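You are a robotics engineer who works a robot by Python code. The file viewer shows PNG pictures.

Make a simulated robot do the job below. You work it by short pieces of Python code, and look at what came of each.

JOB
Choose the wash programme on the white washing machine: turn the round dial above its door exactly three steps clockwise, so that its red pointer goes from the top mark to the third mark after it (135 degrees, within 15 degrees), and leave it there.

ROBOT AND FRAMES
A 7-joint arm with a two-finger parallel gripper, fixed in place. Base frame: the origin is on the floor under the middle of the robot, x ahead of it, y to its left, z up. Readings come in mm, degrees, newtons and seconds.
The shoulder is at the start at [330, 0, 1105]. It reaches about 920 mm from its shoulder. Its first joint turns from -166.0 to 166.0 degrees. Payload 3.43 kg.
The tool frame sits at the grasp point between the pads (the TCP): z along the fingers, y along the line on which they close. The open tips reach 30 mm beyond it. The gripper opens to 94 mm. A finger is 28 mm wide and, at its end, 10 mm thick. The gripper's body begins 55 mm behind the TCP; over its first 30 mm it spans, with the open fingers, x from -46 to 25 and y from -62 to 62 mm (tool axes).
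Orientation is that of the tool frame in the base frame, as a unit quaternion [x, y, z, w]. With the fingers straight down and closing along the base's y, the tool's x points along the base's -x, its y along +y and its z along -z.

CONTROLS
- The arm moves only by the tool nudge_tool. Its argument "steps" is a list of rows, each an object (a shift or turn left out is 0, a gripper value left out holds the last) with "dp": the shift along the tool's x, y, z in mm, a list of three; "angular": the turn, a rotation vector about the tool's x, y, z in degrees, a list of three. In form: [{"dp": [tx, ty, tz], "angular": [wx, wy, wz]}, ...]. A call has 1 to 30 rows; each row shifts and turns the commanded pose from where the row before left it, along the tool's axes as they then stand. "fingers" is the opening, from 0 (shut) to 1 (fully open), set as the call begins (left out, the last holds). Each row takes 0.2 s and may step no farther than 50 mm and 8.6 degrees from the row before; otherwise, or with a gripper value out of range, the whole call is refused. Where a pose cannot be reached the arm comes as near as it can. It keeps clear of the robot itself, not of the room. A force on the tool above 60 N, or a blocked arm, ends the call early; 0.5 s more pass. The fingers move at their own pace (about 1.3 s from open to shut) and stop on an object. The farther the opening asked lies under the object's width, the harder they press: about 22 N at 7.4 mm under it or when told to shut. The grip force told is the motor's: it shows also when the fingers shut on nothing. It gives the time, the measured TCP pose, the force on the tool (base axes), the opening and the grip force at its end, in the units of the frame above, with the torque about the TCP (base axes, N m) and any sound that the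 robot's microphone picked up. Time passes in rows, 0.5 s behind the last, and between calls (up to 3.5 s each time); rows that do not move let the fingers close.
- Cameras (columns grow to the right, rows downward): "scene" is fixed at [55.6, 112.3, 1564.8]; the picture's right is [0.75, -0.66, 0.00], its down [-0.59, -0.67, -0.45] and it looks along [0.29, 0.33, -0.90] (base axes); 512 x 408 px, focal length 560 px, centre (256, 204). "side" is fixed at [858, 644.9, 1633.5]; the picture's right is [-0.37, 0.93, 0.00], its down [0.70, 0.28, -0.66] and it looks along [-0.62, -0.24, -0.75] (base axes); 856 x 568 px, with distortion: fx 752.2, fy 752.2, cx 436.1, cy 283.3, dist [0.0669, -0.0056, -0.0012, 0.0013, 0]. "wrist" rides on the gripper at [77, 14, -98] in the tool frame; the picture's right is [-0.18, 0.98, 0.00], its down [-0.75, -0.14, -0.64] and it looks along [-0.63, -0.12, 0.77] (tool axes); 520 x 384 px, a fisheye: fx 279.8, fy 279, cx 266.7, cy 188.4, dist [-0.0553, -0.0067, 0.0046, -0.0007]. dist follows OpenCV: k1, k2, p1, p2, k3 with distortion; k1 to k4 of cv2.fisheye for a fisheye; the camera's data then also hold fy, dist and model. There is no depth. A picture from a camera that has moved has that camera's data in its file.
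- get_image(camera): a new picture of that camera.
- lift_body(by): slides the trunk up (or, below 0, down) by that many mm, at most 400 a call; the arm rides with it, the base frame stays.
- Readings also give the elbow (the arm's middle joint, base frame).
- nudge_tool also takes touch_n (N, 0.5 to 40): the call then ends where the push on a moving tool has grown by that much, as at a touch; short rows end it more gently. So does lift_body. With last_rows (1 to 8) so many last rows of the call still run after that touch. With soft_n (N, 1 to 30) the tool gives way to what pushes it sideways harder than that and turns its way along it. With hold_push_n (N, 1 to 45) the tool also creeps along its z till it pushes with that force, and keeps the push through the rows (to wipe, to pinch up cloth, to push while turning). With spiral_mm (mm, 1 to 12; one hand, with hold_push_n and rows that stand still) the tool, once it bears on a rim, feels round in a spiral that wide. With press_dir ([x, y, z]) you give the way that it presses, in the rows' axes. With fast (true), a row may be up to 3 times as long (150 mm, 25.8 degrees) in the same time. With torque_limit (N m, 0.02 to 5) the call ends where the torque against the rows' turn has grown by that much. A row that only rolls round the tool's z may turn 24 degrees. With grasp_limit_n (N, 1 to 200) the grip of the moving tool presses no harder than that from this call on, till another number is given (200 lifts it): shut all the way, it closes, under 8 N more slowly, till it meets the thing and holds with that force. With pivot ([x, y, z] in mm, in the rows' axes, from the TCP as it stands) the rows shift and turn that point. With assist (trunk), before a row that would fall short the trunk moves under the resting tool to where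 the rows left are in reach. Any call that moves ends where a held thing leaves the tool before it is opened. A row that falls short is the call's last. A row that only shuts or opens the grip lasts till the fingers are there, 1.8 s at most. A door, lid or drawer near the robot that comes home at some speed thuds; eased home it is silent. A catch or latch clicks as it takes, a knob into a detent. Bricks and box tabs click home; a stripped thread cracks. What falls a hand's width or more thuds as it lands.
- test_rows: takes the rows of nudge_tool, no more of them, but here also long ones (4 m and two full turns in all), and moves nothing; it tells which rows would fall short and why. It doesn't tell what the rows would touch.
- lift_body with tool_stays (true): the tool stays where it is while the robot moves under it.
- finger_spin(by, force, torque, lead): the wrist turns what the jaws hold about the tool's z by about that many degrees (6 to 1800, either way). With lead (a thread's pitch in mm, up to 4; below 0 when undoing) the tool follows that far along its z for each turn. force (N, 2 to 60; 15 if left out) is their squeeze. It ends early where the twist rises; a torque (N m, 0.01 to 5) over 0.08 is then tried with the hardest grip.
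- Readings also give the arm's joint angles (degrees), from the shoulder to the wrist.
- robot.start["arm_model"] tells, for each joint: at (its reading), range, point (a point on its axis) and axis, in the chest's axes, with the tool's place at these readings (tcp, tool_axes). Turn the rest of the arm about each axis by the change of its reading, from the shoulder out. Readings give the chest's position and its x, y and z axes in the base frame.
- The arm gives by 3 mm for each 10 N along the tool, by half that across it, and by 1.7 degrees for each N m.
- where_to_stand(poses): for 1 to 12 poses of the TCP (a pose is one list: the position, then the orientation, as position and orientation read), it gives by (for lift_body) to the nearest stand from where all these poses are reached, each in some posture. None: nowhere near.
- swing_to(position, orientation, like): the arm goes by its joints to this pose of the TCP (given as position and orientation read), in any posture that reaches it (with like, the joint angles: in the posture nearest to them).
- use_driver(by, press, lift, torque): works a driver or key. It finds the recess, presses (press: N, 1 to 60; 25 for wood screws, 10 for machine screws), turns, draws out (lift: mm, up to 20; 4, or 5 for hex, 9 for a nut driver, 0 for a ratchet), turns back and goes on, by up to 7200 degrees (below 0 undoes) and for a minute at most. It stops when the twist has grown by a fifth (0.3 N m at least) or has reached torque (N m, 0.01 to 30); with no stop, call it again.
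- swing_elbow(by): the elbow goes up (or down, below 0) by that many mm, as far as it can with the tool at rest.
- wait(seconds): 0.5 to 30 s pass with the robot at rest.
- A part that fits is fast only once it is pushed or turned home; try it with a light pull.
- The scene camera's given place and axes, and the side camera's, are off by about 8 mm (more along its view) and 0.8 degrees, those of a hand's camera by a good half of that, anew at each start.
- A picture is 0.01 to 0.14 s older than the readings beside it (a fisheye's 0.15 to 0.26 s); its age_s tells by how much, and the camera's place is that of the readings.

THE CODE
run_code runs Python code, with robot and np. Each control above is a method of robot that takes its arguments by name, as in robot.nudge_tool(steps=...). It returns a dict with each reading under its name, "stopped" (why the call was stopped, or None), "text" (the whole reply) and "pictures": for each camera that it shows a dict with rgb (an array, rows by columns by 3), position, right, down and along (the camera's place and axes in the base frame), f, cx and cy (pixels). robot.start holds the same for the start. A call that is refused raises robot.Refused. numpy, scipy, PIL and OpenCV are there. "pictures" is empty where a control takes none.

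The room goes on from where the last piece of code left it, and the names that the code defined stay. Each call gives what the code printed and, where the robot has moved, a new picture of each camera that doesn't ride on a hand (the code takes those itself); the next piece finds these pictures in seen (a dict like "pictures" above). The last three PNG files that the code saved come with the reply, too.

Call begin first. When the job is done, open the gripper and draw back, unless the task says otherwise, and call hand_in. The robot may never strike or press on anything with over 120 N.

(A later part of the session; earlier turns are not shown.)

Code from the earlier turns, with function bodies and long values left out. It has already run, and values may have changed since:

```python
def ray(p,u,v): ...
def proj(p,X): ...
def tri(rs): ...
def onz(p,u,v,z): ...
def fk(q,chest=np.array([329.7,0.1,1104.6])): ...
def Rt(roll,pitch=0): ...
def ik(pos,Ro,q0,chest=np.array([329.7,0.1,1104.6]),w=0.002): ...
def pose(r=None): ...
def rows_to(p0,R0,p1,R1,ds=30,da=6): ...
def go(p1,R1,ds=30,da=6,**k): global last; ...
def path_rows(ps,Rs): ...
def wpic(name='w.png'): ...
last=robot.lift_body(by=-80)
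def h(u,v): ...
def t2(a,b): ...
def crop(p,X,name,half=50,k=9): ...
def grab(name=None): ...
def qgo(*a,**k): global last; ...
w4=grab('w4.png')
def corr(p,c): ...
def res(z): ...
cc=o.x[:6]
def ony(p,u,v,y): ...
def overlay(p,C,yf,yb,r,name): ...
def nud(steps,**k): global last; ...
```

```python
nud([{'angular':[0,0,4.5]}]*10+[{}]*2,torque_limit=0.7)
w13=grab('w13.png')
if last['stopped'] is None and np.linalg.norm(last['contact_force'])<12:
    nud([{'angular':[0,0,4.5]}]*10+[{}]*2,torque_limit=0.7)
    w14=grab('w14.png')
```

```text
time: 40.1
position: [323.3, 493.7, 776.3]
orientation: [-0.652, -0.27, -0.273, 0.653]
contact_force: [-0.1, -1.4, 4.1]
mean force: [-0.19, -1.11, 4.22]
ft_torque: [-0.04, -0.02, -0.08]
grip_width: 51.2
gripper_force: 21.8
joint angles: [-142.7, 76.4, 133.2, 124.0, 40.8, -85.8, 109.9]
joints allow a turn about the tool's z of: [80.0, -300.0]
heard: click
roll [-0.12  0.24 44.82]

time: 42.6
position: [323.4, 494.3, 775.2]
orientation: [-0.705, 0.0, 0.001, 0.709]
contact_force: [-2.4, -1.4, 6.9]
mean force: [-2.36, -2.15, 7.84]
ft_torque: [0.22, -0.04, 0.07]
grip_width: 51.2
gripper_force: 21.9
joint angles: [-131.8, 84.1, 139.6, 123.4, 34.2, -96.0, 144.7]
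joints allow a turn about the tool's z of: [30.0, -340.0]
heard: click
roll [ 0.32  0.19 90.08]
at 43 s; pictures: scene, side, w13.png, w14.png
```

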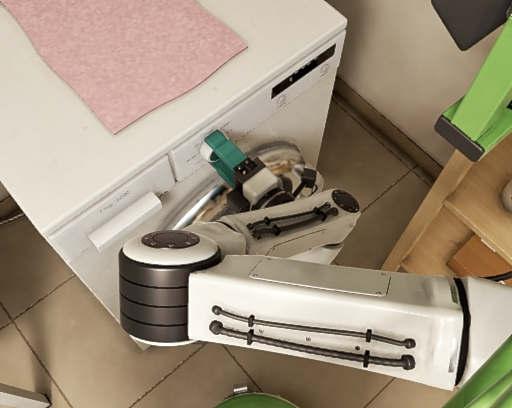

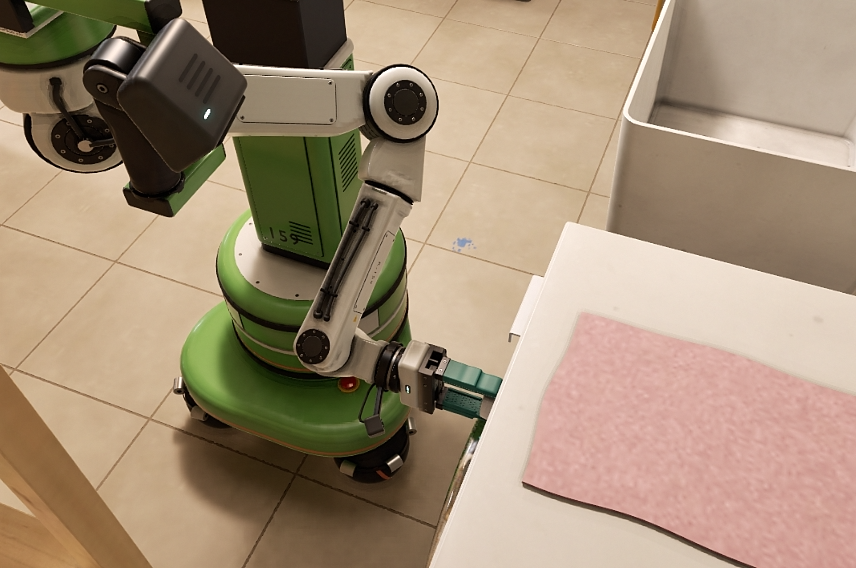

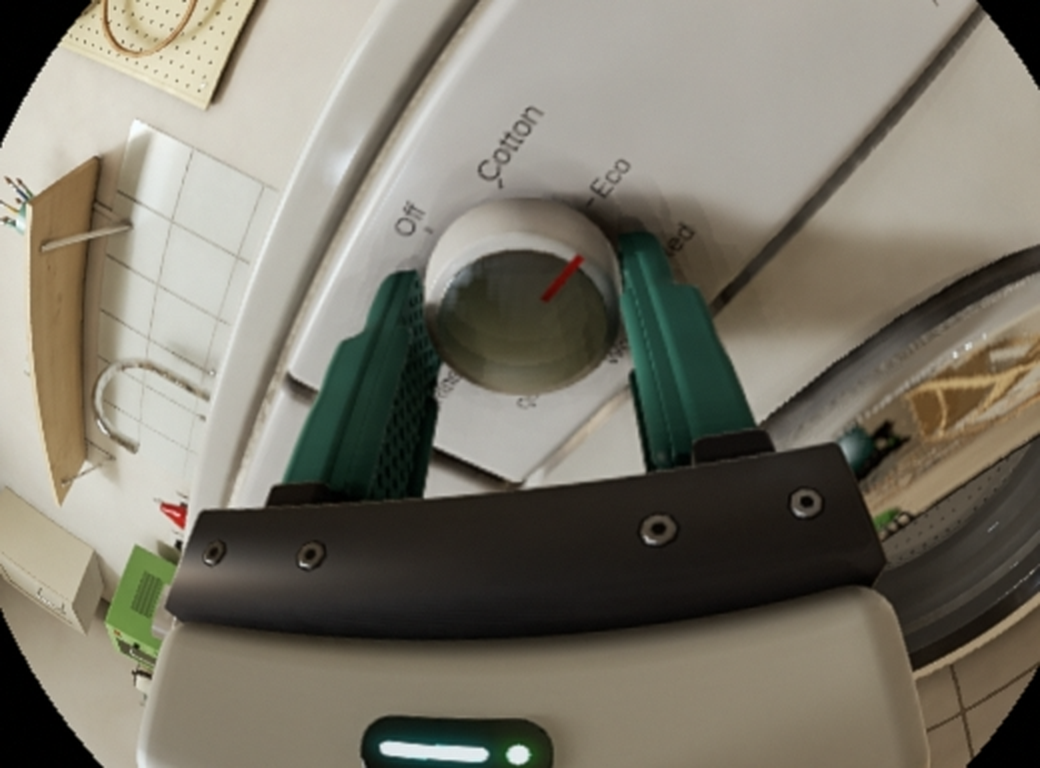

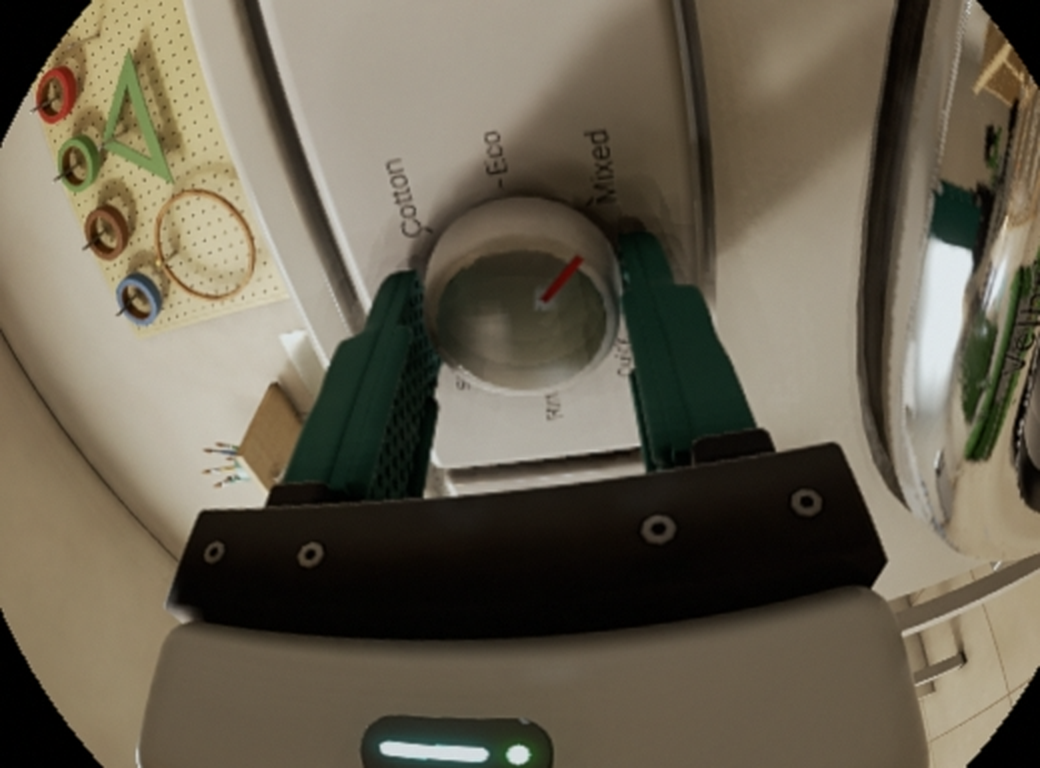

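```python
nud([{}]*6,fingers=0.75)
assert last['grip_width']>62
nud([{'dp':[0,0,-10]}]*4+[{}],touch_n=6)
nud([{'dp':[0,0,-10]}]*3+[{'angular':[0,0,-7.5]}]*10+[{}]*2,fingers=1.0)
last=robot.wait(seconds=2);print(last['text'])
w15=grab('w15.png')
def ptr(p):
    im=p['rgb'].astype(float);pc=corr(p,cc);u,v=proj(pc,[325,507.5,774.7])[0]
    m=(im[...,0]>1.8*im[...,1])&(im[...,0]>1.8*im[...,2])&(im[...,0]>70)
    vv,uu=np.nonzero(m);k=np.hypot(uu-u,vv-v)<55
    X=np.array([ony(pc,a,b,507.5) for a,b in zip(uu[k],vv[k])])[:,[0,2]]
    d=X.mean(0)-[325,774.7];e=np.linalg.svd(X-X.mean(0))[2][0];e*=np.sign(e@d)
    return len(X),np.degrees(np.arctan2(*d)).round(1),np.degrees(np.arctan2(*e)).round(1)
print('before',ptr(w4),'after',ptr(w15))
crop(w15,[325,507,774],'c15.png',half=60,k=7)
```

```text
time: 45.0
position: [323.3, 494.4, 774.9]
orientation: [-0.705, 0.0, 0.002, 0.709]
contact_force: [0.3, -0.3, 0.0]
mean force: [0.14, -0.07, 0.34]
ft_torque: [0.0, 0.03, 0.02]
grip_width: 70.7
gripper_force: 0.2
joint angles: [-131.8, 84.1, 139.7, 123.4, 34.2, -96.0, 144.7]
joints allow a turn about the tool's z of: [30.0, -340.0]
roll [ 0.38  0.13 90.16]

time: 47.2
position: [324.6, 455.3, 774.6]
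orientation: [-0.707, -0.002, -0.001, 0.708]
contact_force: [-0.9, 1.2, -0.3]
ft_torque: [-0.03, -0.01, -0.03]
grip_width: 70.7
gripper_force: 0.0
joint angles: [-135.7, 81.1, 141.6, 128.7, 39.3, -98.8, 148.8]
joints allow a turn about the tool's z of: [30.0, -80.0]
roll [ 0.13 -0.   89.76]

time: 50.5
position: [325.4, 421.4, 774.3]
orientation: [-0.56, -0.432, -0.428, 0.563]
contact_force: [0.5, 0.5, 0.0]
mean force: [0.14, 0.25, -0.2]
ft_torque: [0.01, 0.01, 0.0]
grip_width: 94.1
gripper_force: 0.0
joint angles: [-154.4, 69.9, 137.6, 134.1, 50.2, -85.9, 90.0]
joints allow a turn about the tool's z of: [100.0, 0.0]
roll [ 0.4  -0.06 15.11]

time: 52.5
position: [325.3, 421.3, 774.1]
orientation: [-0.56, -0.432, -0.428, 0.563]
contact_force: [-0.4, 0.5, -0.6]
mean force: [0.1, -0.18, 0.0]
ft_torque: [0.01, 0.0, -0.01]
grip_width: 94.1
gripper_force: 0.0
joint angles: [-154.4, 69.9, 137.6, 134.1, 50.2, -85.9, 90.1]
elbow: [35.3, 170.0, 950.9]
trunk travel left (down, up): [-298.0, 312.0]
chest position: [329.4, 1.7, 1102.3]
chest axes: [[1.0, 0.0, 0.0], [0.0, 1.0, -0.0001], [0.0, 0.0001, 1.0]]
before (98, np.float64(1.6), np.float64(0.6)) after (66, np.float64(134.1), np.float64(134.4))
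c15.png 206 45 7
at 53 s; pictures: scene, side, w15.png, c15.png
```

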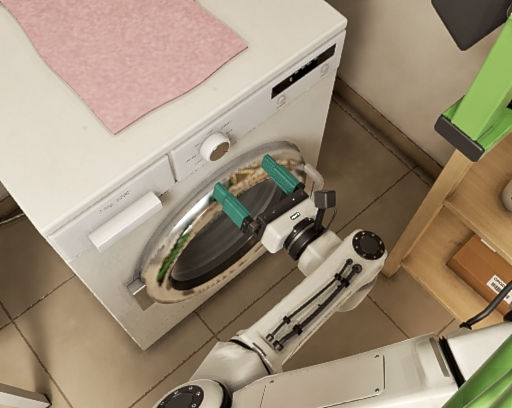

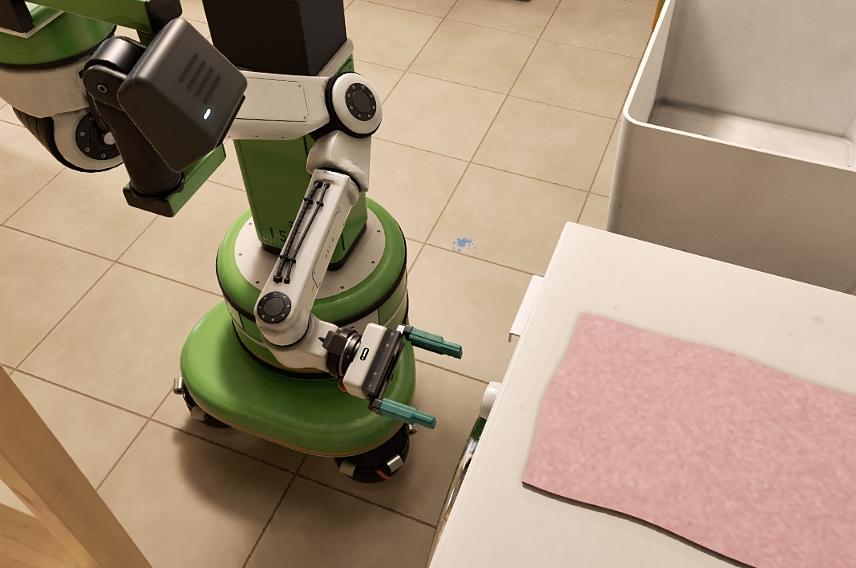

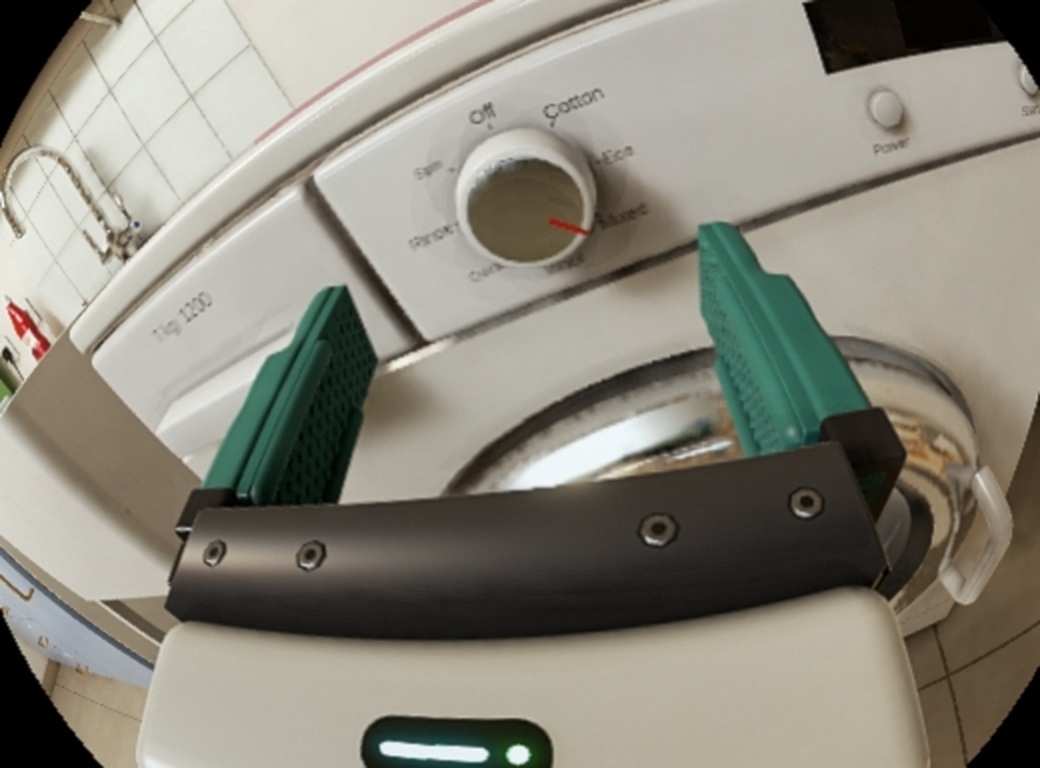

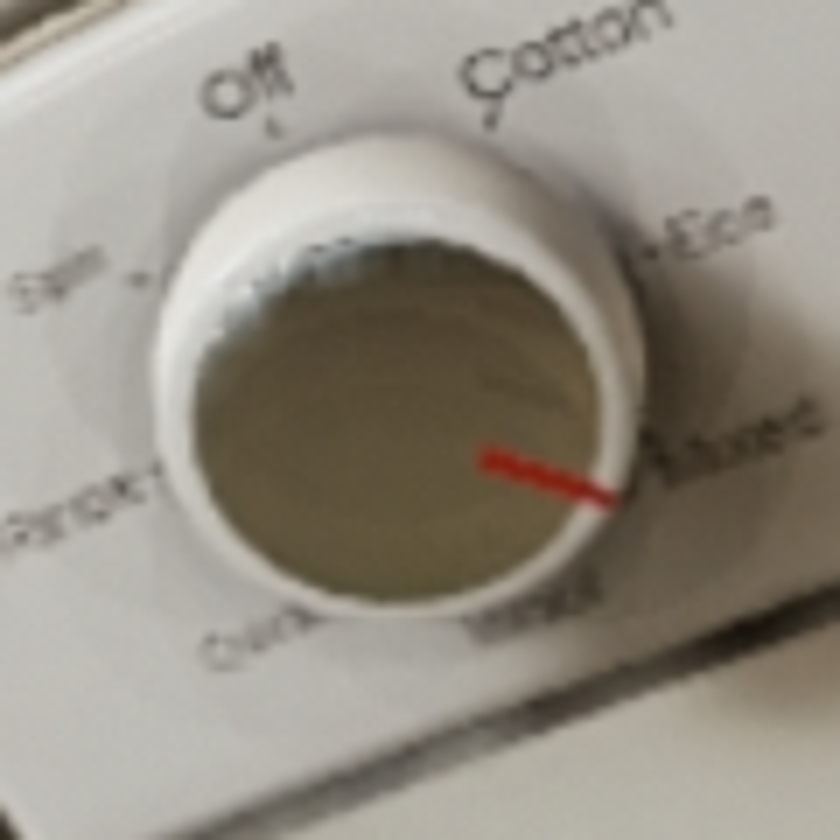

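Request:
hand_in()

```text
Handed in.
```

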